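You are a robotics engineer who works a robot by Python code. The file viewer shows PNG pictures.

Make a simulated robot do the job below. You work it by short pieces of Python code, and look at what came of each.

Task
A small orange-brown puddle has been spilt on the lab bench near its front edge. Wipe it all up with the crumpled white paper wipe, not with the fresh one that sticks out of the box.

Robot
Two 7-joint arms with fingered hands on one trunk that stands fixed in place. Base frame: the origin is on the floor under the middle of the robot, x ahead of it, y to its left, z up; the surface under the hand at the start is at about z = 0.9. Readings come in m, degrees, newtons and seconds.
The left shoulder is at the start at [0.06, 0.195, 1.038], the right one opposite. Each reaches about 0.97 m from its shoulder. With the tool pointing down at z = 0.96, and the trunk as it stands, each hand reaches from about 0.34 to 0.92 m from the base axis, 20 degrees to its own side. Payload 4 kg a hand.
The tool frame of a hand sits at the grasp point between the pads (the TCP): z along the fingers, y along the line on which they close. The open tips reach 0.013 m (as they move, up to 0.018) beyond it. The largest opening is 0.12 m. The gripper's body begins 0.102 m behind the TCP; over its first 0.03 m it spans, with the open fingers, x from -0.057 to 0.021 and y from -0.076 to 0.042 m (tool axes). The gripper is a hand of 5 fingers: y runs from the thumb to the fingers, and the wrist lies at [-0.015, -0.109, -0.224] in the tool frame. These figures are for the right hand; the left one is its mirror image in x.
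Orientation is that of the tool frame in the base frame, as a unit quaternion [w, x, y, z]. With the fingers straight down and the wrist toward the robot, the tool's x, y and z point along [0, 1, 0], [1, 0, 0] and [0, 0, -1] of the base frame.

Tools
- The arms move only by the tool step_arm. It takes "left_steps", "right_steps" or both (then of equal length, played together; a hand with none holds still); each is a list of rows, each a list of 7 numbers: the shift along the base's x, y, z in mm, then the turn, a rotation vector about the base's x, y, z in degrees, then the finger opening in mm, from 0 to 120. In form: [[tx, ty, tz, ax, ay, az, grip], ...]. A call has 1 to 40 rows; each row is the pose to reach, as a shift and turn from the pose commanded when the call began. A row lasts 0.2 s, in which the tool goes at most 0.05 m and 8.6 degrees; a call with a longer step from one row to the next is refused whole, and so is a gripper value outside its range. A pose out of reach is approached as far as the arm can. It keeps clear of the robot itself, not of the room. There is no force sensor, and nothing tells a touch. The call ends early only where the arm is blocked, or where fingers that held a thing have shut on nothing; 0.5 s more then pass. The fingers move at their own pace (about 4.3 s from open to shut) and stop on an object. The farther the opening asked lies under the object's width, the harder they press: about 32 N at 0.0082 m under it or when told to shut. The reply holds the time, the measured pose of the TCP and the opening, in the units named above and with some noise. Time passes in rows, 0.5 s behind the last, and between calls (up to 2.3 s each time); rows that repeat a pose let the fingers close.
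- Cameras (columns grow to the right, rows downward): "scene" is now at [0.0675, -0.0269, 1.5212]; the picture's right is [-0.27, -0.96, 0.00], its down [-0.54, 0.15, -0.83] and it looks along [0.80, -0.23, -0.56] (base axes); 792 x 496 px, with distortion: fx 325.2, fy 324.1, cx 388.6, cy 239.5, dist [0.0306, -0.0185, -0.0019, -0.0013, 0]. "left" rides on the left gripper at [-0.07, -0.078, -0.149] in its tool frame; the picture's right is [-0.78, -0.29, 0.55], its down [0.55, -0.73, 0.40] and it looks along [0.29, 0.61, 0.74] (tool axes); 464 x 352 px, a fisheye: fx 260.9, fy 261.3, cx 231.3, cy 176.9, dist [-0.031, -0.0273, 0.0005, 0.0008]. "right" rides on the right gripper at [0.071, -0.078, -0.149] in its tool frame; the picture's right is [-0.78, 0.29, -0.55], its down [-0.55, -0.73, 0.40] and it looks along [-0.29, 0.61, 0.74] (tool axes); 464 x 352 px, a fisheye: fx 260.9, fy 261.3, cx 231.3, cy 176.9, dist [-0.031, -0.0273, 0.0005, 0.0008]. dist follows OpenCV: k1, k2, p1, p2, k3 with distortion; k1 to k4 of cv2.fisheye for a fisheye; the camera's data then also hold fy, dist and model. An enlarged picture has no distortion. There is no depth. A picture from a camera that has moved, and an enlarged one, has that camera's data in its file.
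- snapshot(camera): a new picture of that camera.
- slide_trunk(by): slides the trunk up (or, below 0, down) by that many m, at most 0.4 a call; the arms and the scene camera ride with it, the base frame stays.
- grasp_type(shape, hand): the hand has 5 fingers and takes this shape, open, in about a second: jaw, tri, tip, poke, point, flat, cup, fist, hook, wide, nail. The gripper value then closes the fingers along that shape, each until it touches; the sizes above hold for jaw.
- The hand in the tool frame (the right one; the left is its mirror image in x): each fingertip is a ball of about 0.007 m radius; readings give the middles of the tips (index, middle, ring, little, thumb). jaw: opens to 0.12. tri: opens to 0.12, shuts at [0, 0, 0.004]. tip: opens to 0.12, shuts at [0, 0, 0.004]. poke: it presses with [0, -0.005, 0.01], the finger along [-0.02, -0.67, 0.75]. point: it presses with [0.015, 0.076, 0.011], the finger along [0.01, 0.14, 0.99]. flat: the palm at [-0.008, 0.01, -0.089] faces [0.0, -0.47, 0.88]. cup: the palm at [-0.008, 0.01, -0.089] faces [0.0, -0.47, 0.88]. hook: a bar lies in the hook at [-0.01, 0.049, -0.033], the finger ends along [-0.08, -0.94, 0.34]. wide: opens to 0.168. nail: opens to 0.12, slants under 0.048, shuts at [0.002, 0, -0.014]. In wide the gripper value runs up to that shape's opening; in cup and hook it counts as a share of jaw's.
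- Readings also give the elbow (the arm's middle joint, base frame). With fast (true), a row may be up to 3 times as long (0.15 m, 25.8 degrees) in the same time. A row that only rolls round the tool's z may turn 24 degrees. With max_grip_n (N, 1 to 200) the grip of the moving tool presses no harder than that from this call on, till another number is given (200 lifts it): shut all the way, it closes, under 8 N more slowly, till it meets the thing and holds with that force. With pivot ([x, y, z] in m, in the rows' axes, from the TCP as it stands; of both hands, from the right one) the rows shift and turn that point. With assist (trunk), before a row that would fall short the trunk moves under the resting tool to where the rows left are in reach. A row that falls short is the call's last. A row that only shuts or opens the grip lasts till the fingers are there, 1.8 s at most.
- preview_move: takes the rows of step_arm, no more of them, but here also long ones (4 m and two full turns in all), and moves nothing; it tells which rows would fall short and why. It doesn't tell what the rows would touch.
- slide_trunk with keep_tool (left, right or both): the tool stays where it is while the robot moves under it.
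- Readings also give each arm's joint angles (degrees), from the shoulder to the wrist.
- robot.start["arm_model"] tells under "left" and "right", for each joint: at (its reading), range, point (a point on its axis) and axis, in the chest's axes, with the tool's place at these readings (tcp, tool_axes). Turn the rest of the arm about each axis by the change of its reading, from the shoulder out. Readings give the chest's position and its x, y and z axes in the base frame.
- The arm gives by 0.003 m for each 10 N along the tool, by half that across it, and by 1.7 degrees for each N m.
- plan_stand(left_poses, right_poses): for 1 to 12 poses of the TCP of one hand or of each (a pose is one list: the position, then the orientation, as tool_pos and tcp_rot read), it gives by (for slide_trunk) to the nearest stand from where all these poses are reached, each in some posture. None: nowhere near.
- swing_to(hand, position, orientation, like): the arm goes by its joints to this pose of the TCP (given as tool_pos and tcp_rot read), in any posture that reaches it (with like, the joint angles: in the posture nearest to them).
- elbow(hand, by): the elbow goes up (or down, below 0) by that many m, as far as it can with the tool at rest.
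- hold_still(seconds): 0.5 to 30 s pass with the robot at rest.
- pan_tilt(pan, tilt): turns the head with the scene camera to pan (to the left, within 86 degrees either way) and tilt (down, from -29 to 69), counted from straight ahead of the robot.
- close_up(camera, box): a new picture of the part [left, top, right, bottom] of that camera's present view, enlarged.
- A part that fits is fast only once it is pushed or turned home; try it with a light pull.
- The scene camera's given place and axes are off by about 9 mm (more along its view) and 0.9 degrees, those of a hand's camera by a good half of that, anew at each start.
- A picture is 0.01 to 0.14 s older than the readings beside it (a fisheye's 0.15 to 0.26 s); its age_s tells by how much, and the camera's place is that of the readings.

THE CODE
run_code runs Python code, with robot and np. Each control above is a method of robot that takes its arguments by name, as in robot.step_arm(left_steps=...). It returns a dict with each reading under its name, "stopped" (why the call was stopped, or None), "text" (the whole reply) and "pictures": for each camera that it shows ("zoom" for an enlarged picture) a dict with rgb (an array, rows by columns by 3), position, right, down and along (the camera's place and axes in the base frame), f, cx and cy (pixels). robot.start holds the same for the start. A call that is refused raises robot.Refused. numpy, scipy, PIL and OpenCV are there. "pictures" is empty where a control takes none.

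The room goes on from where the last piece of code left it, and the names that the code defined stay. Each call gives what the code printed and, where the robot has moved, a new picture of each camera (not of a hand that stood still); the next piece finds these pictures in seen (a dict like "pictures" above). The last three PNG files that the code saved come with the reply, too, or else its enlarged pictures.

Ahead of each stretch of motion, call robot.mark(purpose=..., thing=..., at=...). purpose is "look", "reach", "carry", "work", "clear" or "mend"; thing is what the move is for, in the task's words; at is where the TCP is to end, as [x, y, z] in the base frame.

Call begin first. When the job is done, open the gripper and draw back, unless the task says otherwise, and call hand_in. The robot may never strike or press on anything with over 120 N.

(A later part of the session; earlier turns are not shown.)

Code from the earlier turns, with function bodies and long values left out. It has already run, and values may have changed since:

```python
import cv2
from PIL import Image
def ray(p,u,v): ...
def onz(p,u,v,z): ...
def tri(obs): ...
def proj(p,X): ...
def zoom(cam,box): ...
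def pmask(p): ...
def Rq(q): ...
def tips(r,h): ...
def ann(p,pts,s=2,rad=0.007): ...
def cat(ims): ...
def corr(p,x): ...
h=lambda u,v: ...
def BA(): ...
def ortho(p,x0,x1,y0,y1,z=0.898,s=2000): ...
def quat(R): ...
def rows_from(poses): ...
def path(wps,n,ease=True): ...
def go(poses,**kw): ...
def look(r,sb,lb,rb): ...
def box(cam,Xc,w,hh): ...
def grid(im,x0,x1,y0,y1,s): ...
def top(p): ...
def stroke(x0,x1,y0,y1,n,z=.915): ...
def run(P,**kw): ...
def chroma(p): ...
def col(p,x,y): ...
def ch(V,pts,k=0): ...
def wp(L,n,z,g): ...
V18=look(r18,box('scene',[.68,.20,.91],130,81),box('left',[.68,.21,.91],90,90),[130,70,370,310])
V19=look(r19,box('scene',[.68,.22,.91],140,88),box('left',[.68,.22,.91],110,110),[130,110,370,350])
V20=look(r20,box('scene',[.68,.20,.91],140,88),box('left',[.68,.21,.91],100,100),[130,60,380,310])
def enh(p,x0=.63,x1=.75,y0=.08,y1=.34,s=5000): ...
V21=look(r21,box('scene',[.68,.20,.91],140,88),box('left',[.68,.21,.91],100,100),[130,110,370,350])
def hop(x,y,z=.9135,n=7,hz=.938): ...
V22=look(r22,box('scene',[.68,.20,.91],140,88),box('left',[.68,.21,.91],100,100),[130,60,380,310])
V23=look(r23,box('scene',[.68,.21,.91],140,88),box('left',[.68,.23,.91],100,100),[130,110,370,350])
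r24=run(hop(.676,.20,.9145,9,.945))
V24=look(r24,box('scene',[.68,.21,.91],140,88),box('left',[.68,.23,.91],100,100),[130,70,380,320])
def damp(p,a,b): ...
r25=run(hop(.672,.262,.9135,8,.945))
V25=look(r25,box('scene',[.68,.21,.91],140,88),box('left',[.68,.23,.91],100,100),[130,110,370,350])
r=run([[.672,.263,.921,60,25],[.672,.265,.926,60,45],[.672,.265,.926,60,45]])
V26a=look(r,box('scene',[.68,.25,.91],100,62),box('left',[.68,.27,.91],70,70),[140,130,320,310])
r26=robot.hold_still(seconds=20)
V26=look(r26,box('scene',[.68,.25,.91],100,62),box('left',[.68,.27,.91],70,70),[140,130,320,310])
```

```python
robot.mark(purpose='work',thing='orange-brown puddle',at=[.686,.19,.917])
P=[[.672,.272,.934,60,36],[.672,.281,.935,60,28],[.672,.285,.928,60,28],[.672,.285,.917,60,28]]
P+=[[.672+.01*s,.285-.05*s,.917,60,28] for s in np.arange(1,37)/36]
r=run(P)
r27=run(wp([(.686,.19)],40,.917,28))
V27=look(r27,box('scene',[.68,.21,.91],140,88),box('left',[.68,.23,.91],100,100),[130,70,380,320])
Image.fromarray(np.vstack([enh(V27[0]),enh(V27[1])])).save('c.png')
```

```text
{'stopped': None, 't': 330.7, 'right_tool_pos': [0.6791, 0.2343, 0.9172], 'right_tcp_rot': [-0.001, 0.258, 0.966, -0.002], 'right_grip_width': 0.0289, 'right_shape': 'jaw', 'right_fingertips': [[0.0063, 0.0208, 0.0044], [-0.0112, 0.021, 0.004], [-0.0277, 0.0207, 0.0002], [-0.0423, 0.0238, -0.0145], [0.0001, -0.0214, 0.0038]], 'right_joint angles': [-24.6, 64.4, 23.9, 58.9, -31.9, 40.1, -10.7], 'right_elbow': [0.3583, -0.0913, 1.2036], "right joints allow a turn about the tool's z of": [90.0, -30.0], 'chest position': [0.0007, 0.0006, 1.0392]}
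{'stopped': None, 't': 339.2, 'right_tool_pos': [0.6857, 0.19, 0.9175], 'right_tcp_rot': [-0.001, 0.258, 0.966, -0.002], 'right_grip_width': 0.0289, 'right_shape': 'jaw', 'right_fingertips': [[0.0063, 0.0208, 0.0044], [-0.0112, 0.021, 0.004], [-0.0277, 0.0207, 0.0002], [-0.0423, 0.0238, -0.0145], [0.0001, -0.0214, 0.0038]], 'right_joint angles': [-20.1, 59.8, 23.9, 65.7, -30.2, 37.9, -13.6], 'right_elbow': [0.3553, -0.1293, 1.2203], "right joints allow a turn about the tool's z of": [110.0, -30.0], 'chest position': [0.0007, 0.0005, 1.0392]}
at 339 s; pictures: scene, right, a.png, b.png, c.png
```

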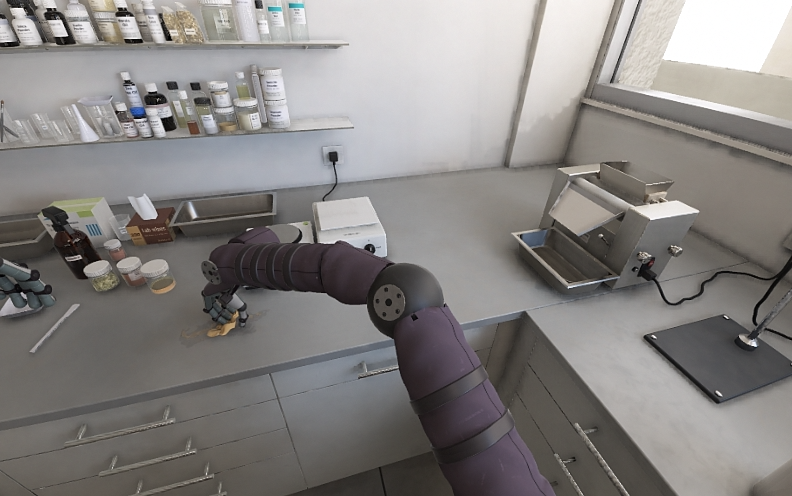

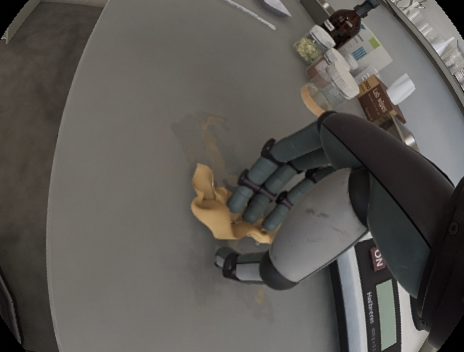

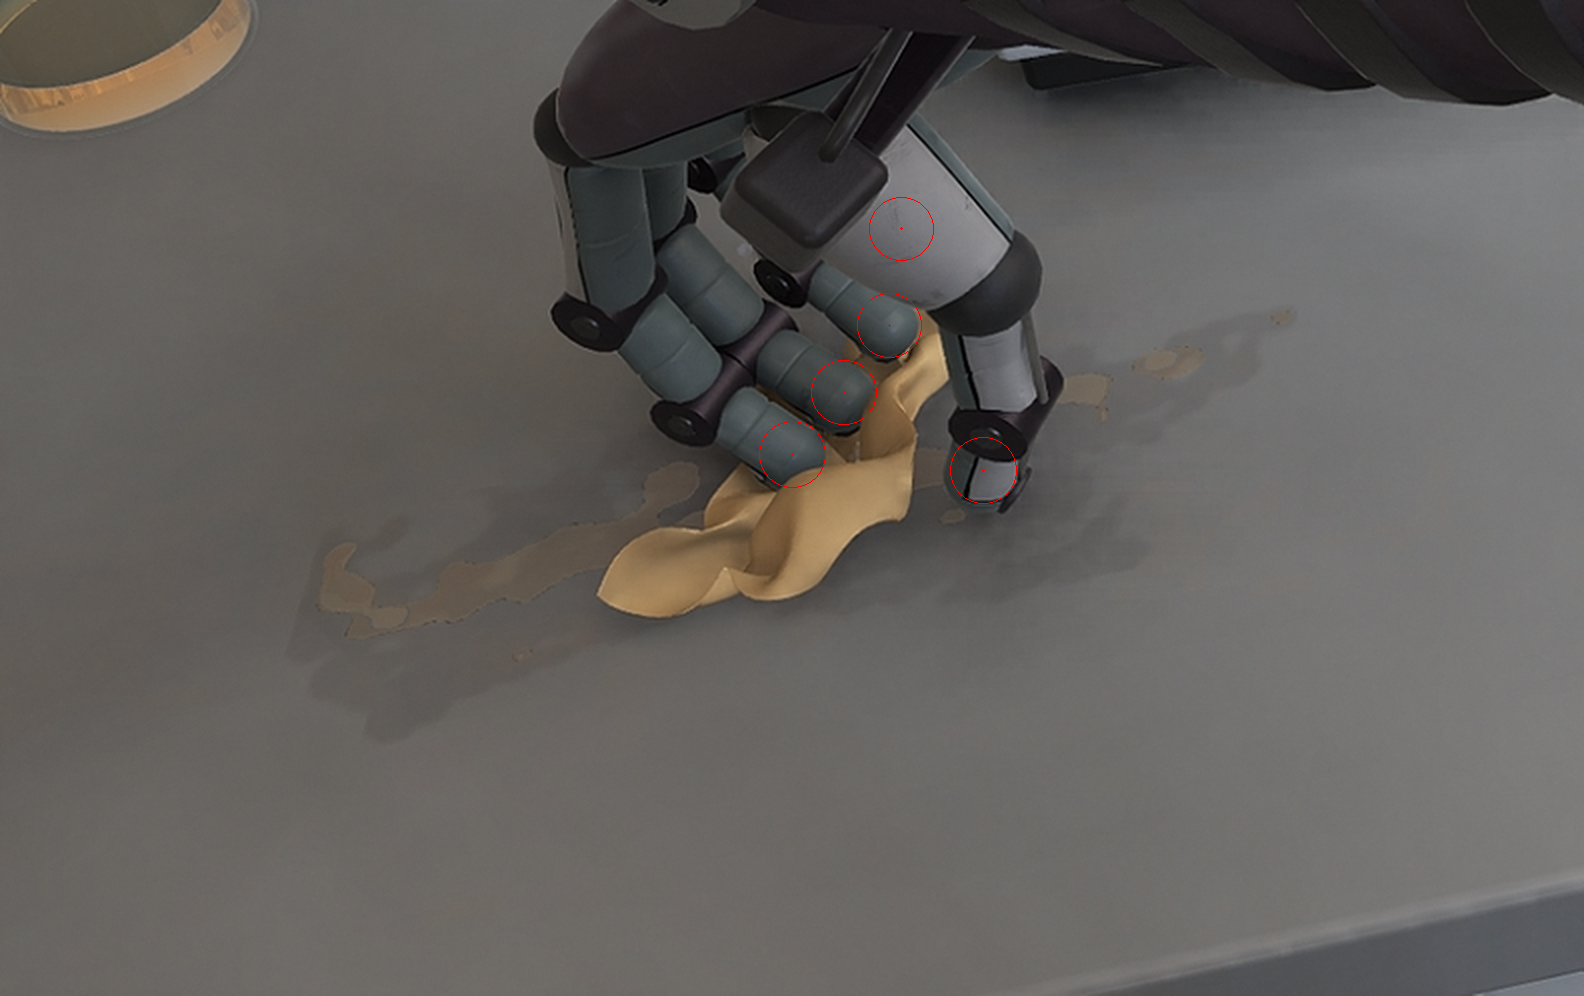

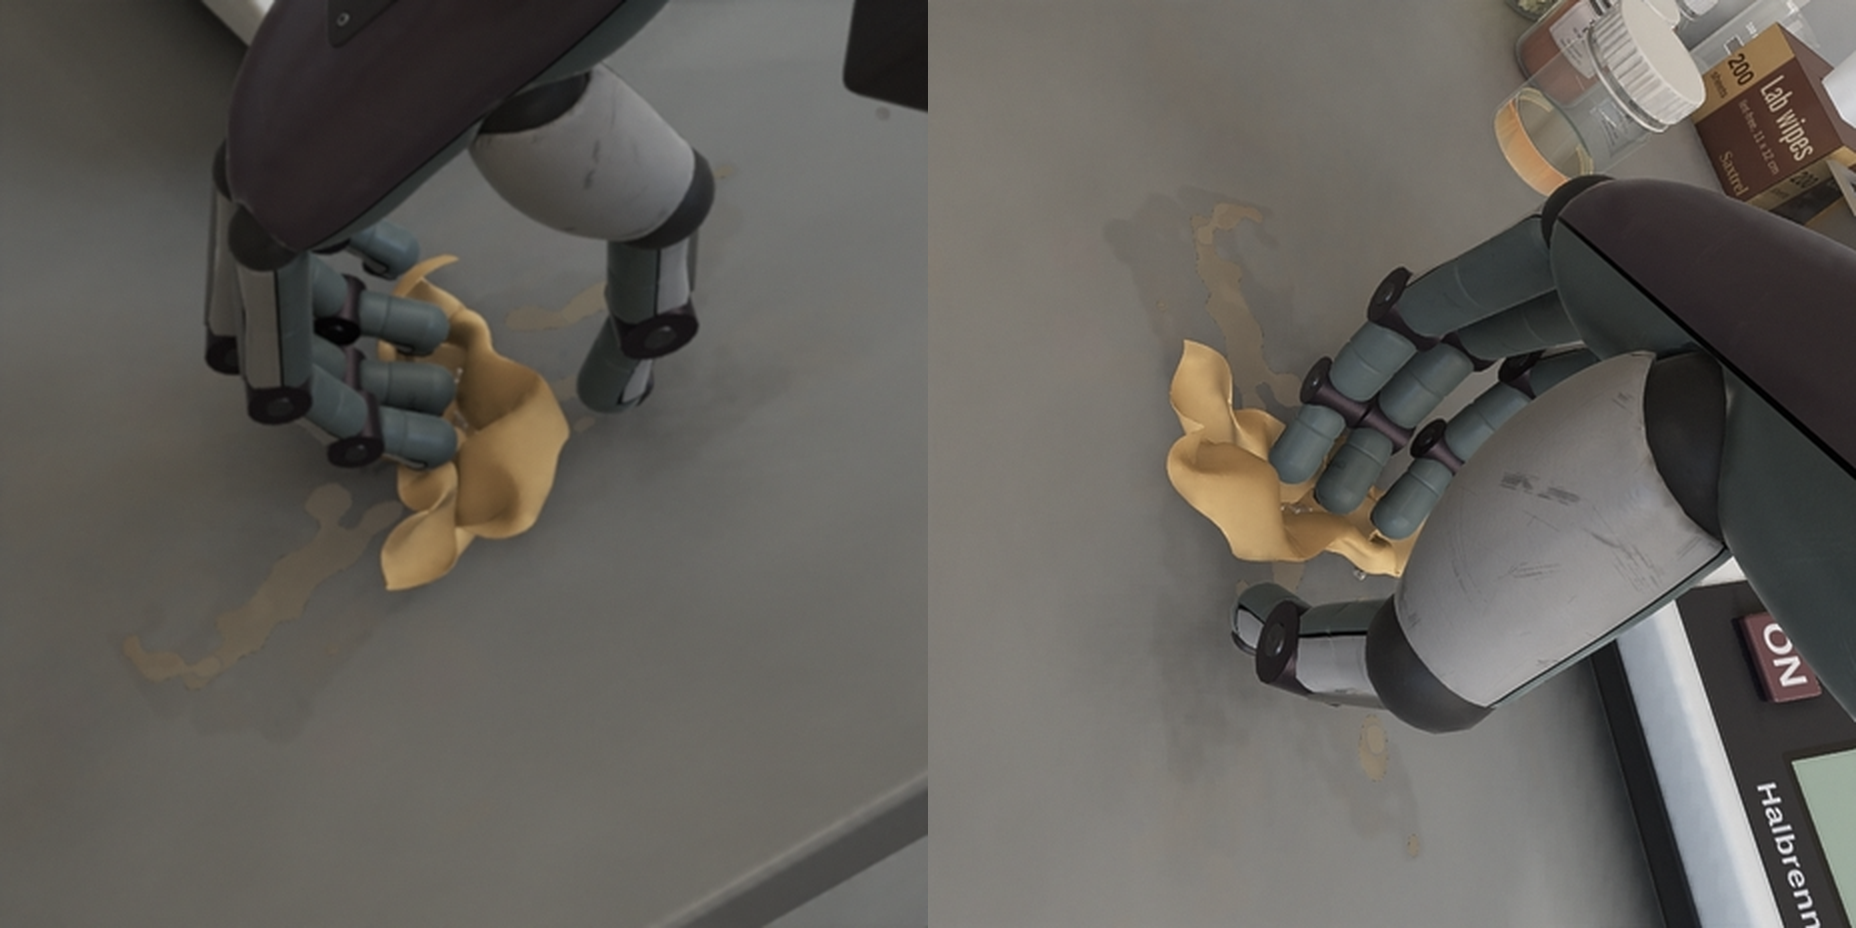

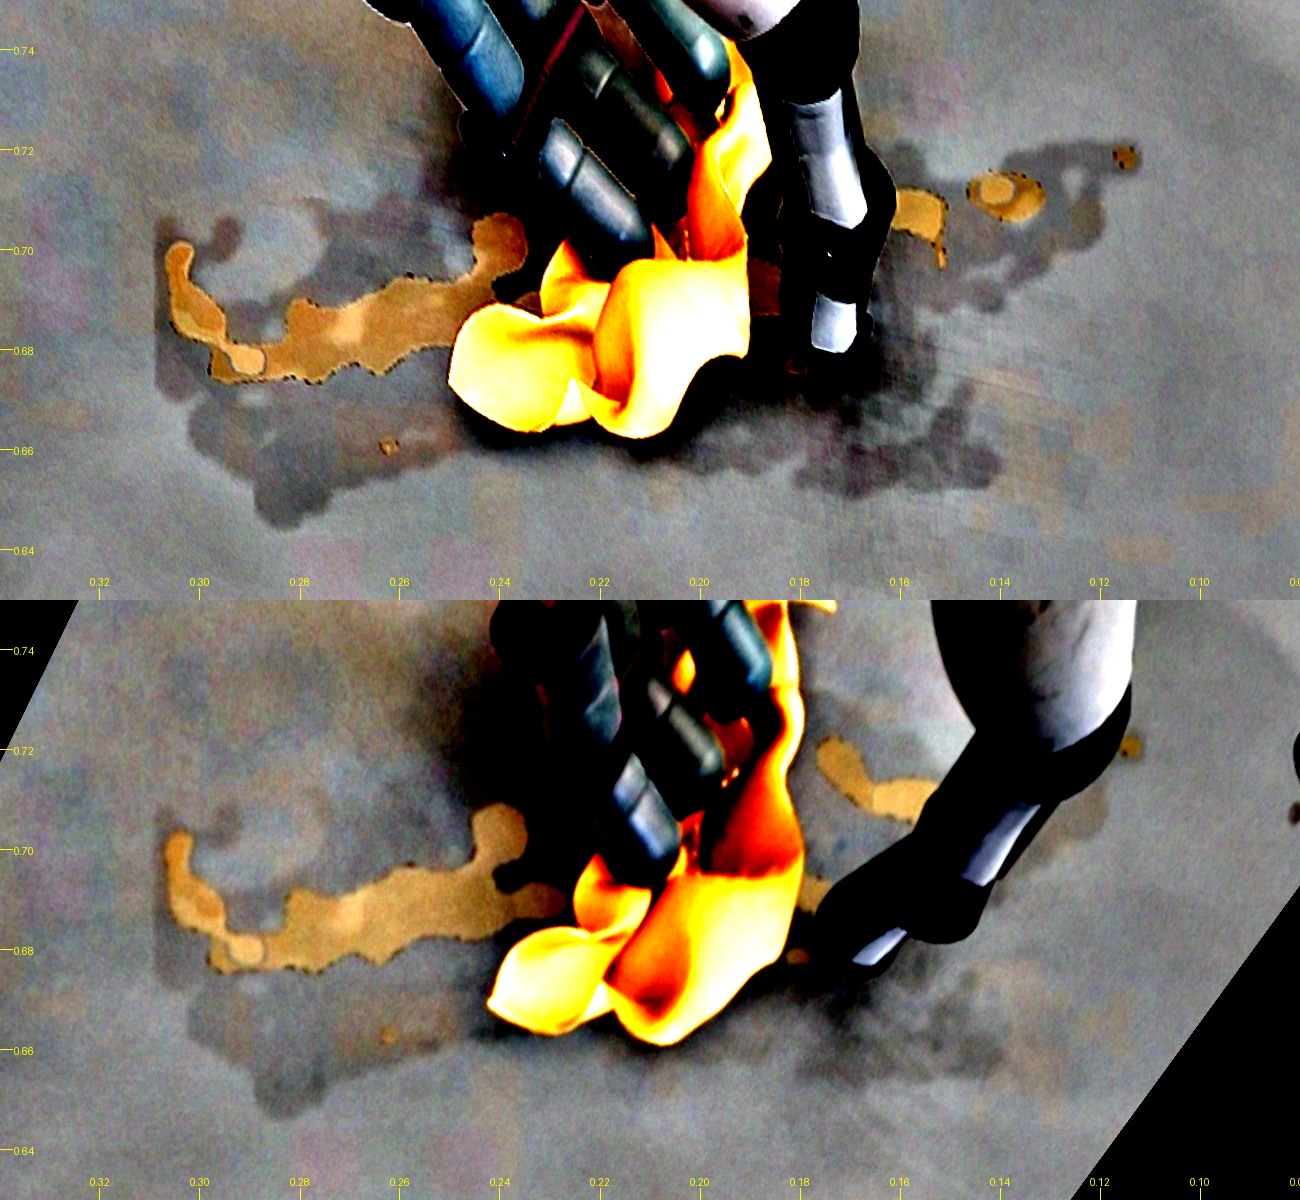

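```python
def tanmap(p):
    a=cv2.GaussianBlur(np.array(ortho(p,.63,.75,.08,.34,.9,4000)).astype(np.float32)+1,(0,0),1.5)
    v=np.log(a[...,0]/a[...,2]);ok=(a.mean(2)>70)
    m=(ok&(np.abs(v)<.12)).astype(np.float32)
    bg=cv2.GaussianBlur(v*m,(0,0),40)/(cv2.GaussianBlur(m,(0,0),40)+1e-6)
    d=v-bg;wipe=cv2.dilate(((d>.36)).astype(np.uint8),np.ones((13,13),np.uint8))>0
    t=ok&(d>.09)&~wipe;core=cv2.erode(t.astype(np.uint8),np.ones((9,9),np.uint8))>0
    return d,t.sum()/16,np.percentile(d[core],[10,50,90]).round(3)
ims=[]
for n,V in (('18',V18),('20',V20),('21',V21),('22',V22),('23',V23),('24',V24),('25',V25),('27',V27)):
    d,A,q=tanmap(V[0]);print(n,A,q)
    ims.append(cv2.resize(cv2.applyColorMap(np.clip(d/0.4*255,0,255).astype(np.uint8),cv2.COLORMAP_TURBO)[...,::-1],(780,360)))
Image.fromarray(np.vstack([np.hstack(ims[i:i+2]) for i in (0,2,4,6)])).save('a.png')
zb=zoom('right',[160,100,240,180]);zc=zoom('right',[290,30,370,120]);cat([ann(zb,[]),ann(zc,[])]).save('b.png')
```

```text
18 2340.0 [0.149 0.187 0.206]
20 1470.375 [0.154 0.183 0.202]
21 983.375 [0.131 0.197 0.232]
22 626.3125 [0.163 0.192 0.217]
23 570.8125 [0.142 0.173 0.183]
24 1317.0625 [0.18  0.198 0.256]
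25 799.375 [0.154 0.178 0.208]
27 1218.1875 [0.15  0.169 0.197]
at 339 s; pictures: a.png, b.png
```

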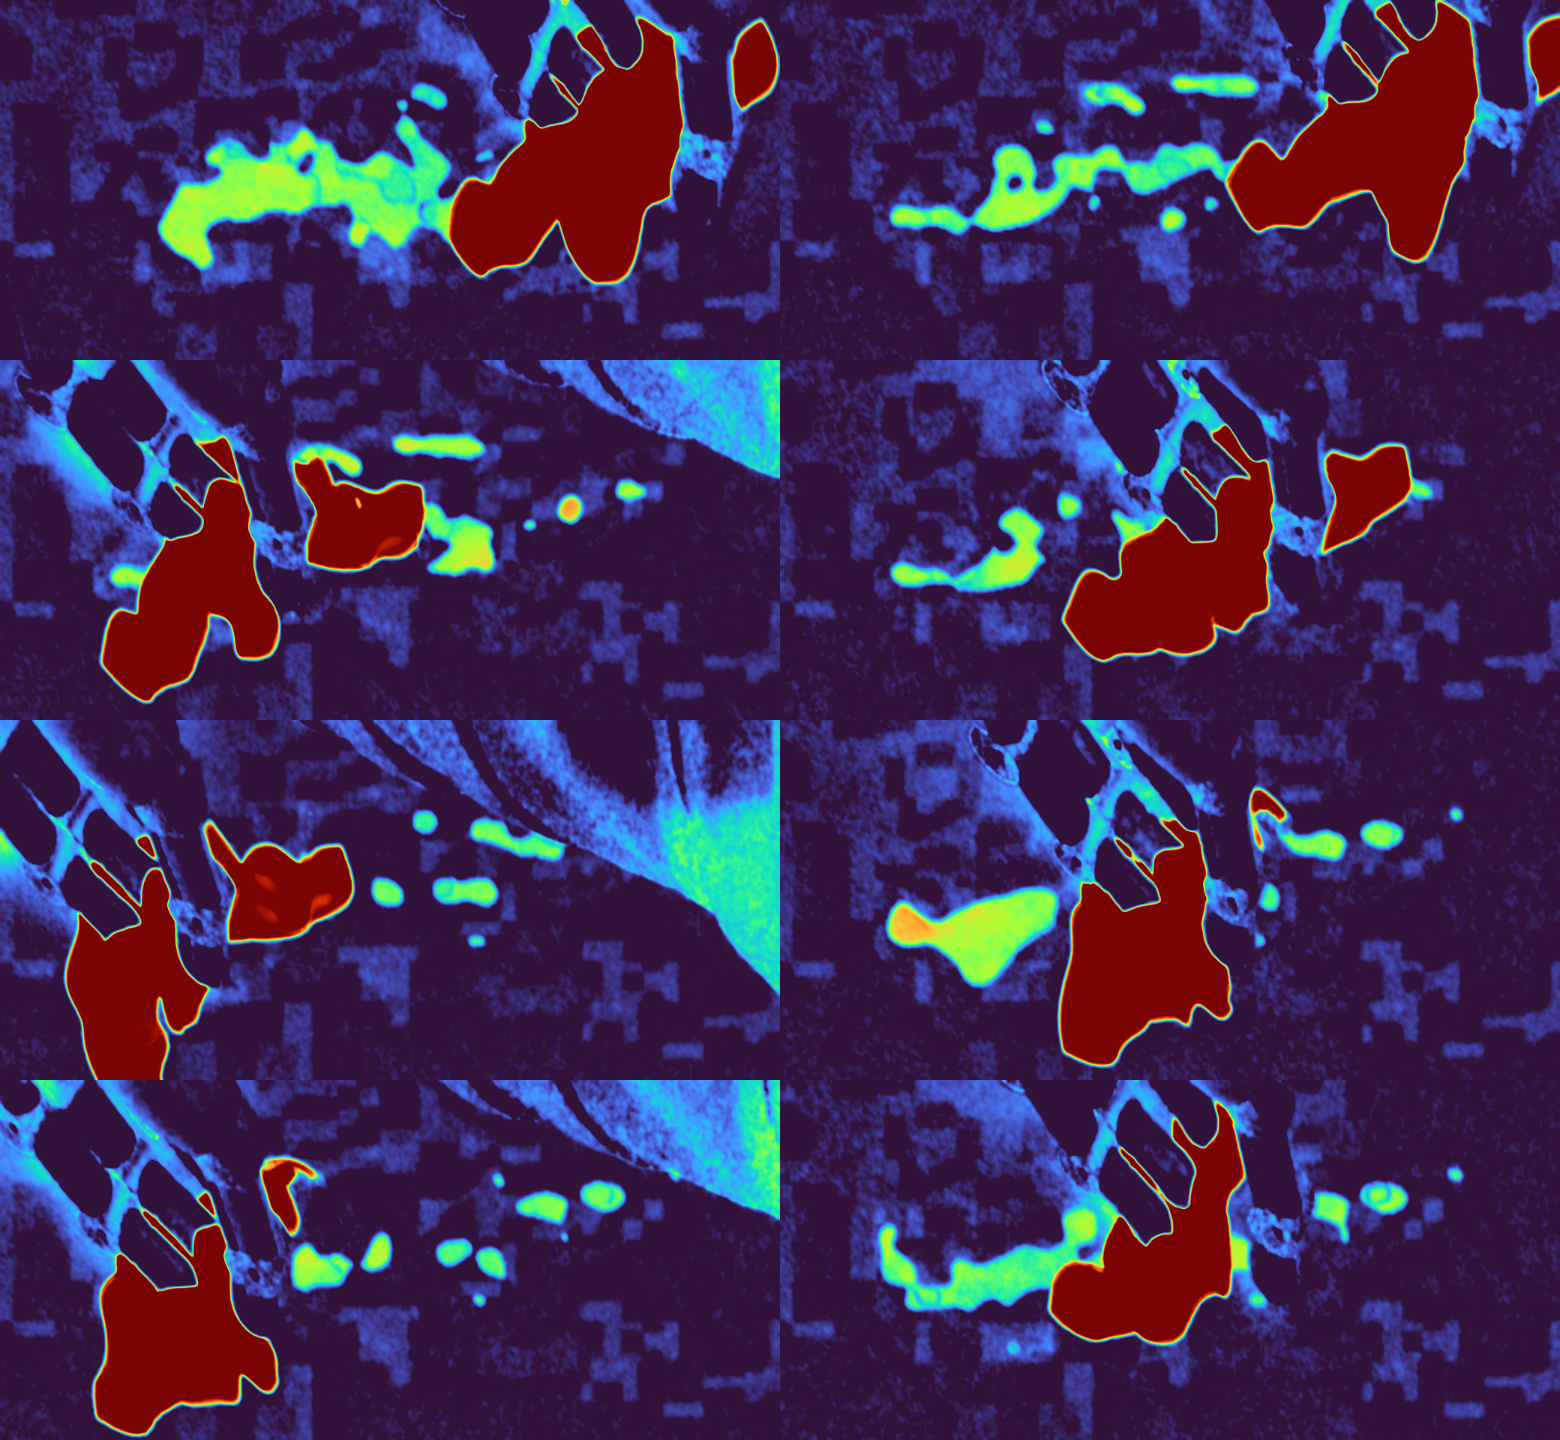

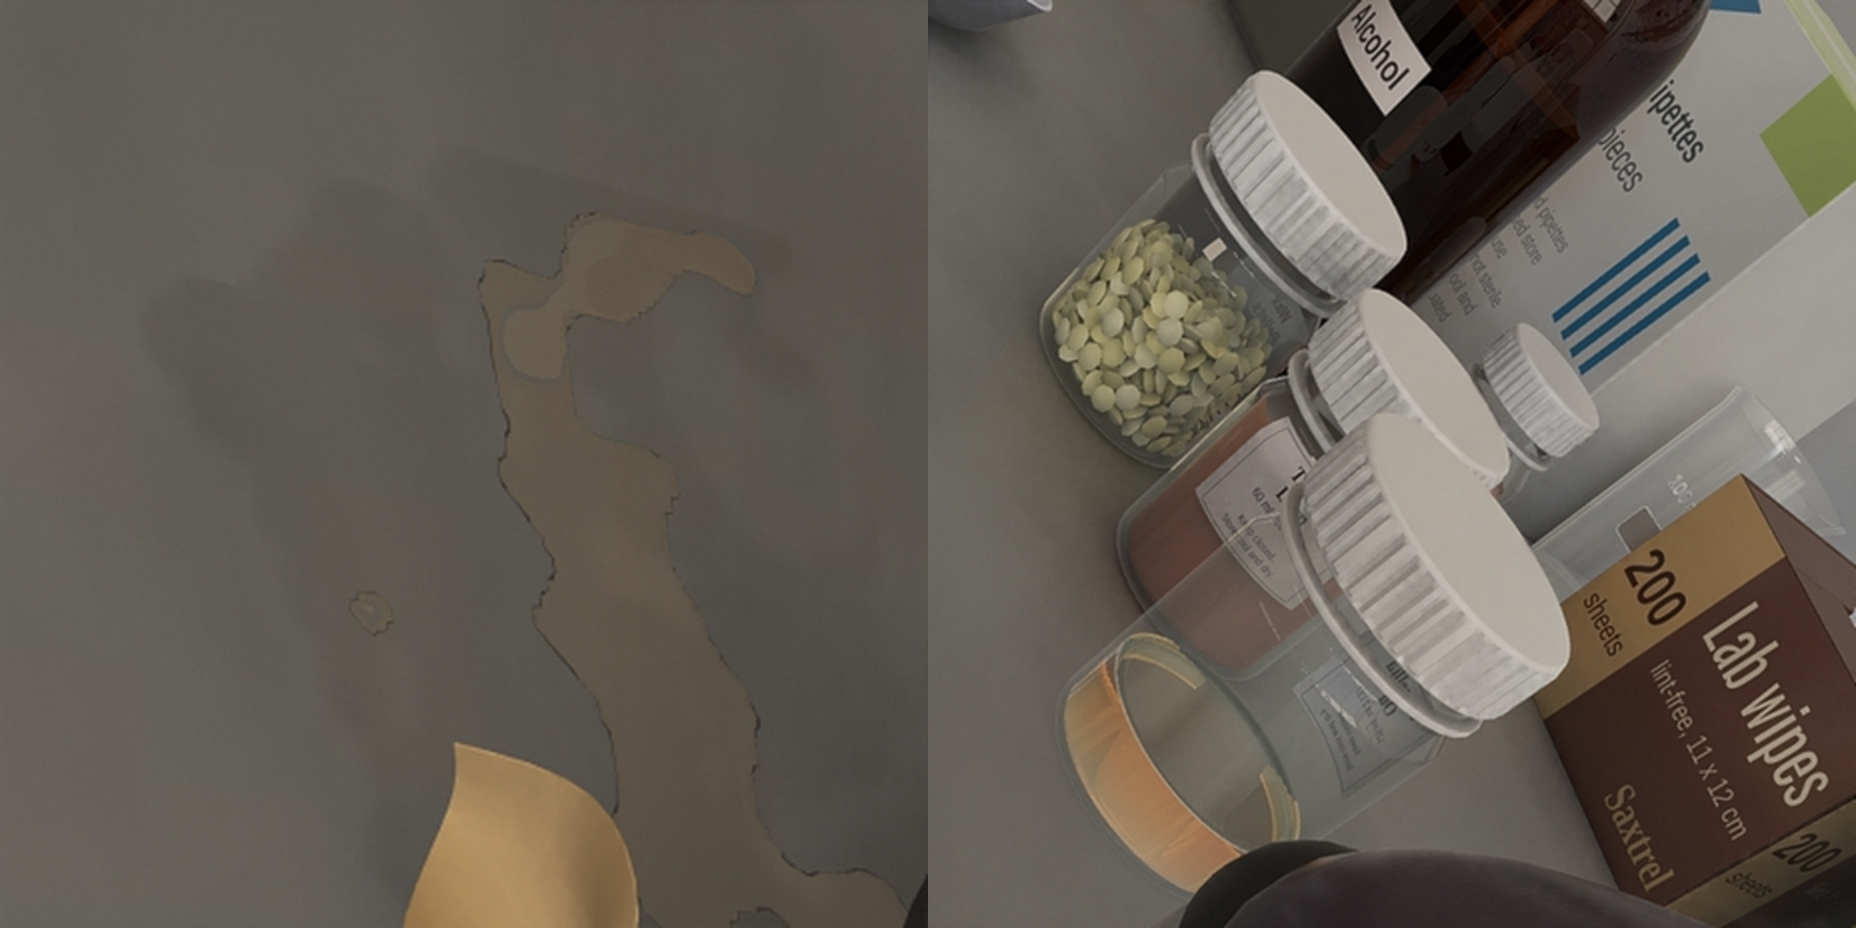

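```python
robot.mark(purpose='work',thing='orange-brown puddle',at=[.70,.10,.9135])
z=.9135
r=run(wp([(.694,.15),(.70,.112),(.69,.125),(.68,.17),(.678,.23),(.668,.285)],40,z,28))
Va=look(r,box('scene',[.68,.21,.91],140,88),box('left',[.68,.23,.91],100,100),[130,110,370,350])
r=run(wp([(.682,.288),(.686,.24),(.688,.19),(.70,.115)],40,z,28))
Vb=look(r,box('scene',[.68,.21,.91],140,88),box('left',[.68,.23,.91],100,100),[130,70,380,320])
Image.fromarray(np.vstack([enh(Va[0]),enh(Vb[0])])).save('c.png')
for V in (Va,Vb): print(tanmap(V[0])[1:])
```

```text
{'stopped': None, 't': 347.7, 'right_tool_pos': [0.6644, 0.2838, 0.9141], 'right_tcp_rot': [0.0, 0.258, 0.966, -0.002], 'right_grip_width': 0.0289, 'right_shape': 'jaw', 'right_fingertips': [[0.0063, 0.0208, 0.0044], [-0.0112, 0.021, 0.004], [-0.0277, 0.0207, 0.0002], [-0.0423, 0.0238, -0.0145], [0.0001, -0.0214, 0.0038]], 'right_joint angles': [-29.3, 69.3, 24.1, 52.9, -34.2, 41.5, -6.9], 'right_elbow': [0.3484, -0.0578, 1.1856], "right joints allow a turn about the tool's z of": [80.0, -20.0], 'chest position': [0.0025, 0.002, 1.0386]}
{'stopped': None, 't': 356.2, 'right_tool_pos': [0.6999, 0.1132, 0.9162], 'right_tcp_rot': [-0.001, 0.258, 0.966, -0.002], 'right_grip_width': 0.0289, 'right_shape': 'jaw', 'right_fingertips': [[0.0063, 0.0208, 0.0044], [-0.0112, 0.021, 0.004], [-0.0277, 0.0207, 0.0002], [-0.0423, 0.0238, -0.0145], [0.0001, -0.0214, 0.0038]], 'right_joint angles': [-11.7, 55.0, 26.2, 71.3, -28.1, 37.6, -20.3], 'right_elbow': [0.3611, -0.1792, 1.228], "right joints allow a turn about the tool's z of": [120.0, -40.0], 'chest position': [0.0026, 0.0015, 1.0386]}
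(np.float64(1893.5), array([0.148, 0.168, 0.189]))
(np.float64(2886.25), array([0.141, 0.163, 0.187]))
at 356 s; pictures: scene, right, a.png, b.png, c.png
```

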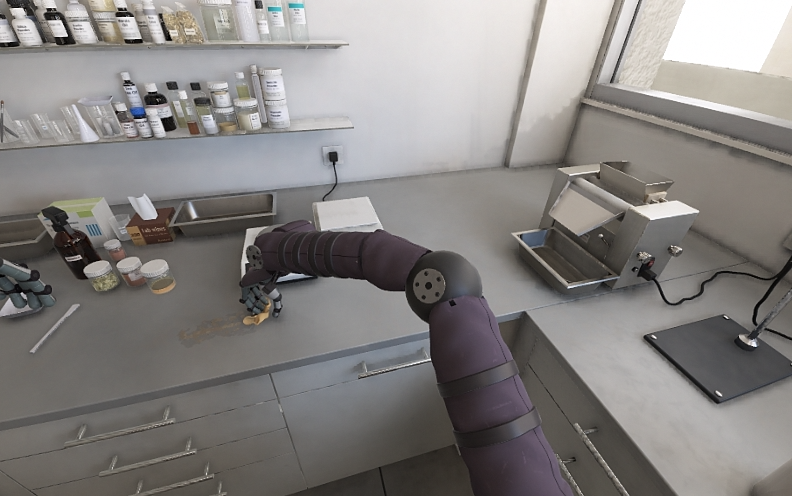

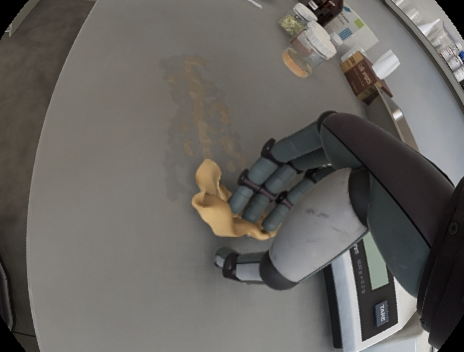

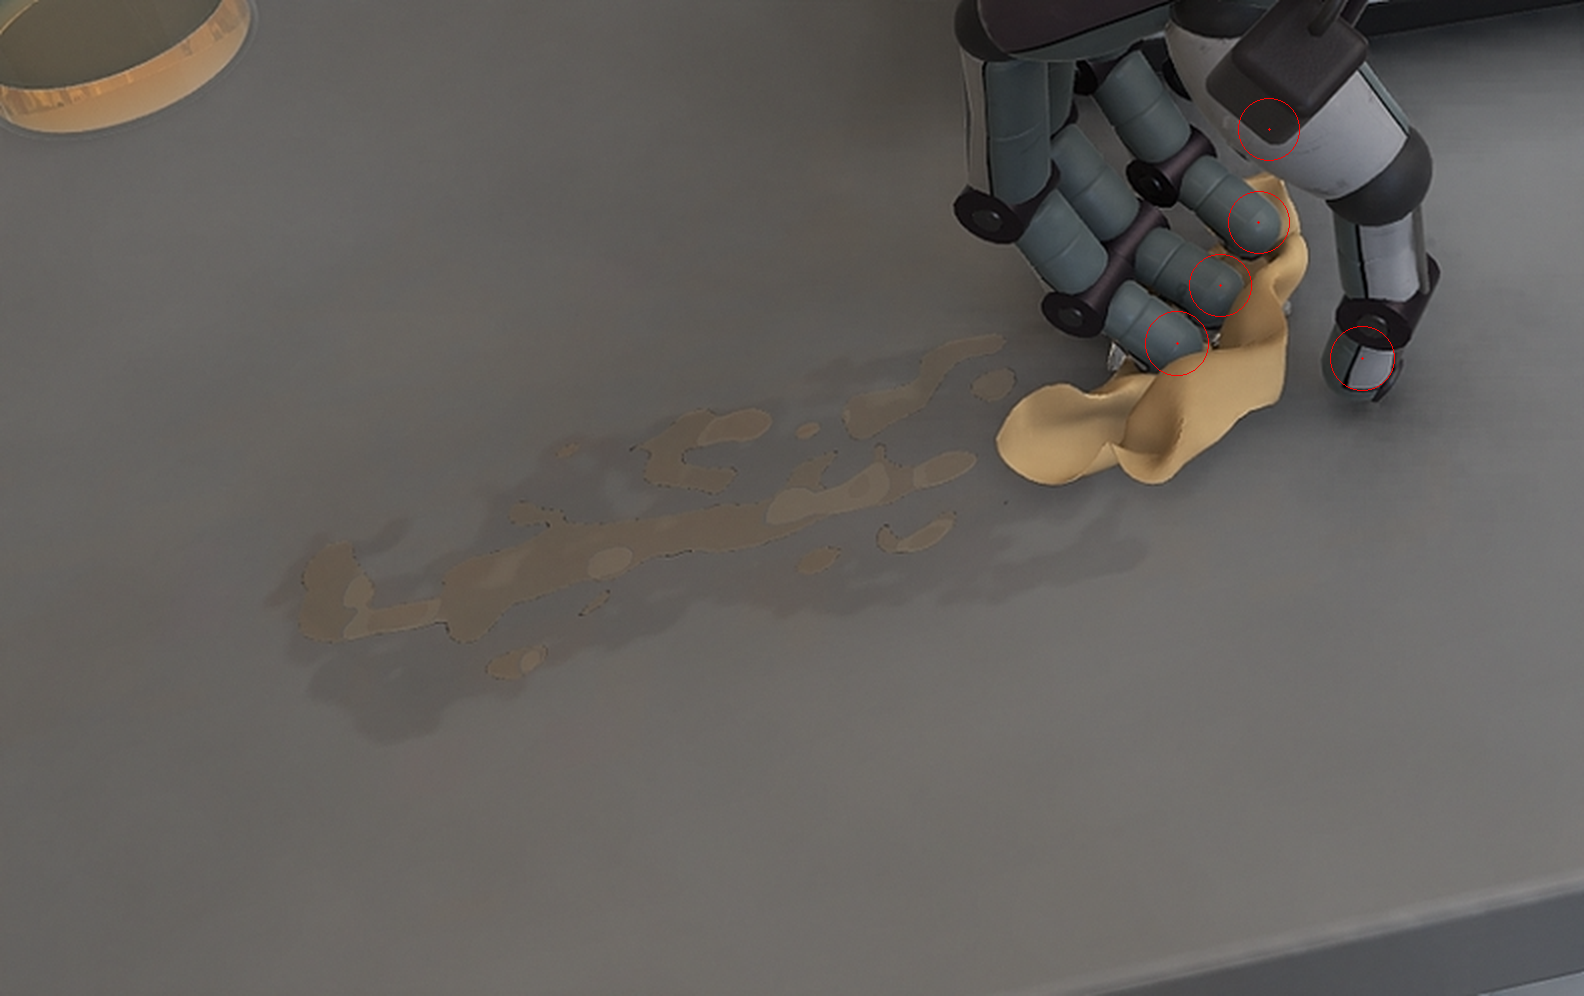

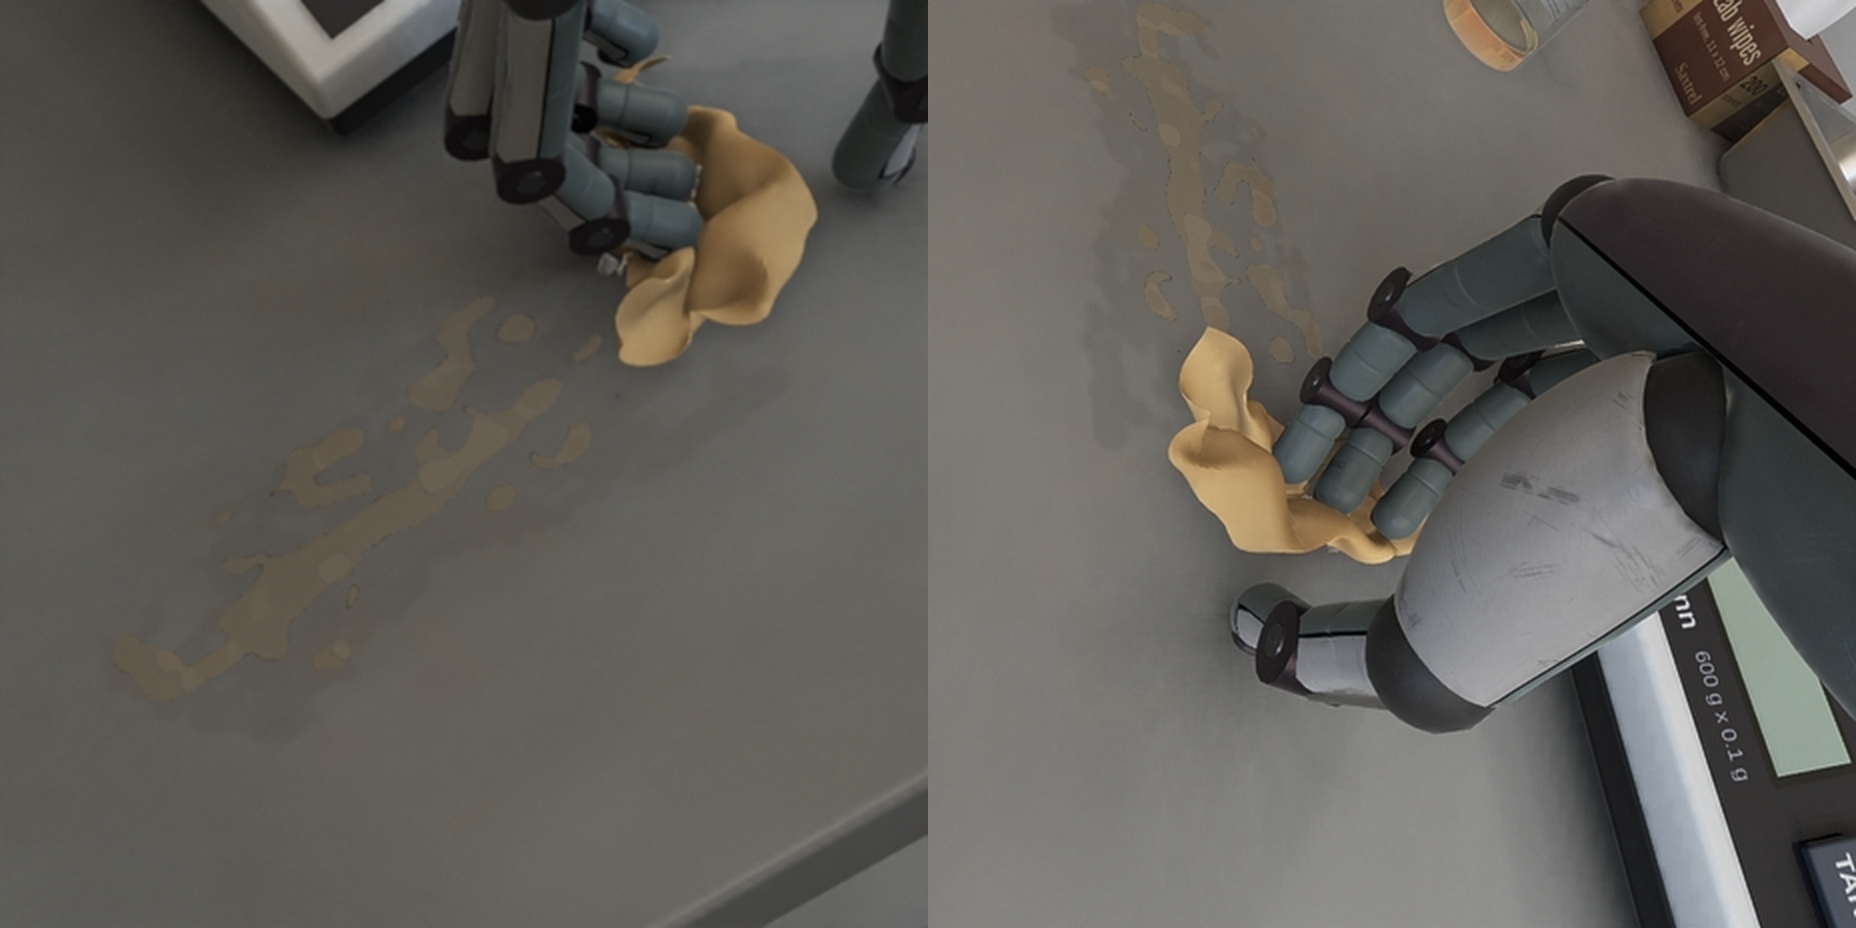

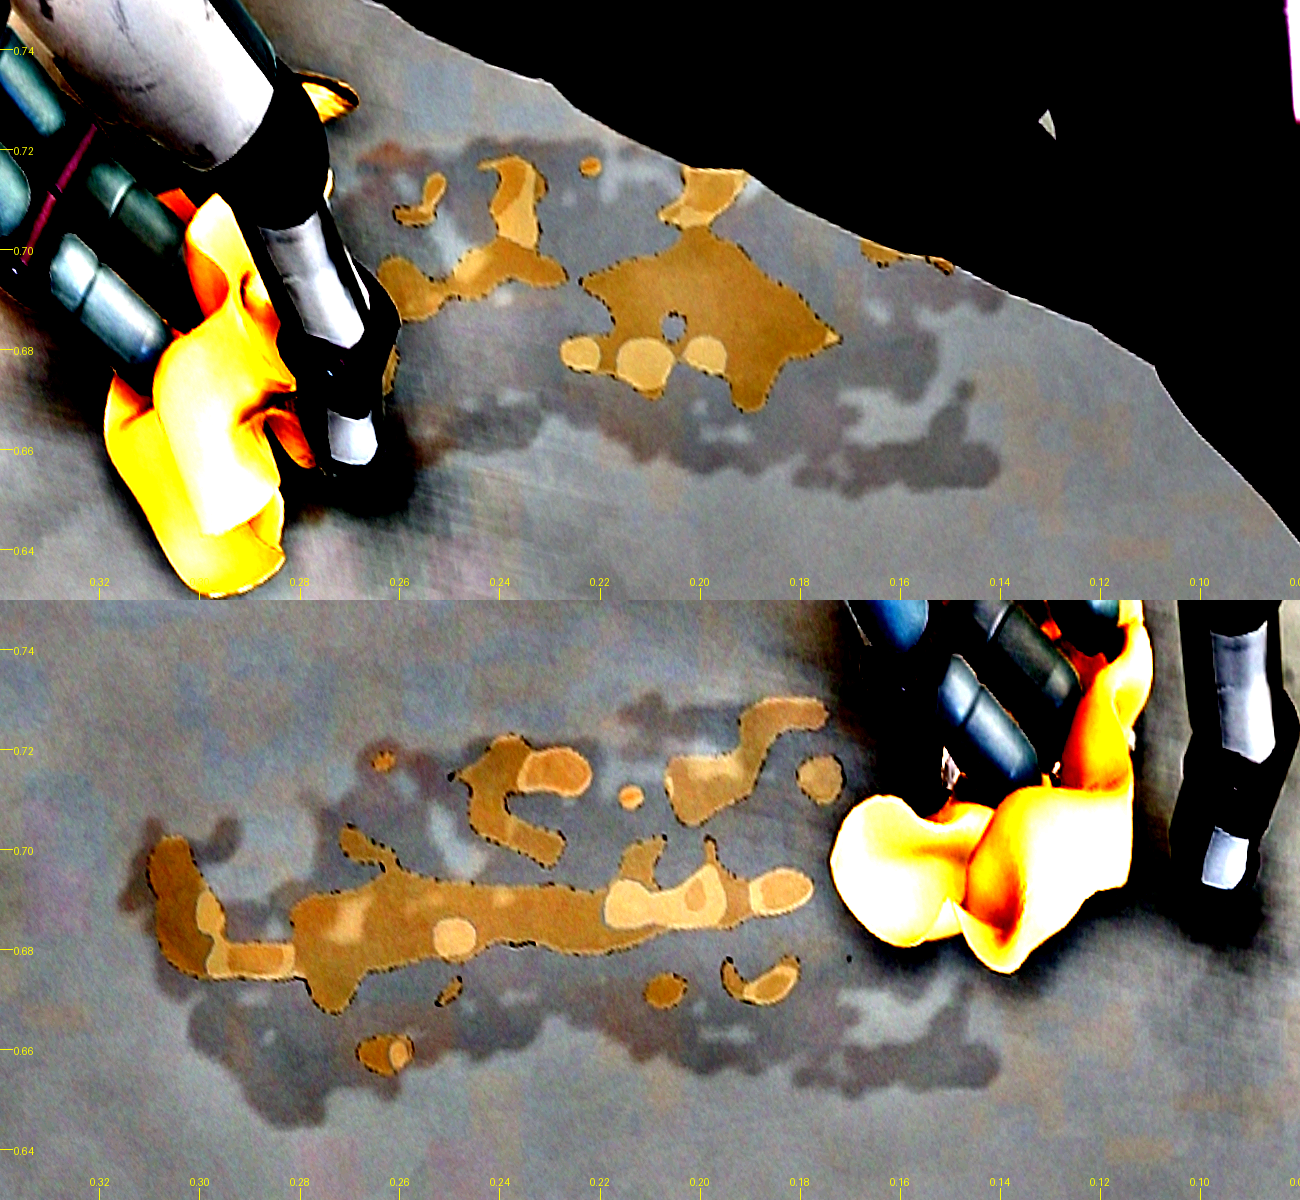

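```python
robot.mark(purpose='mend',thing='crumpled white paper wipe',at=[.70,.12,.945])
r28=run([[.70,.116,.925,60,28],[.70,.118,.937,60,28],[.70,.12,.945,60,28]])
V28=look(r28,box('scene',[.70,.135,.91],80,50),box('left',[.70,.135,.91],56,56),[150,150,310,310])
f=lambda p:grid(ortho(p,.65,.79,.07,.21,.9,4000),.65,.79,.07,.21,4000)
cat([f(p) for p in V28]).save('c.png')
```

```text
{'stopped': None, 't': 357.3, 'right_tool_pos': [0.6988, 0.1208, 0.9449], 'right_tcp_rot': [-0.001, 0.258, 0.966, -0.002], 'right_grip_width': 0.0289, 'right_shape': 'jaw', 'right_fingertips': [[0.0063, 0.0208, 0.0044], [-0.0112, 0.021, 0.004], [-0.0277, 0.0207, 0.0002], [-0.0423, 0.0238, -0.0145], [0.0001, -0.0214, 0.0038]], 'right_joint angles': [-13.1, 54.2, 27.0, 68.5, -27.9, 41.2, -19.7], 'right_elbow': [0.3533, -0.1751, 1.2361], "right joints allow a turn about the tool's z of": [120.0, -40.0], 'chest position': [0.0025, 0.0015, 1.0386]}
at 357 s; pictures: scene, right, a.png, b.png, c.png
```

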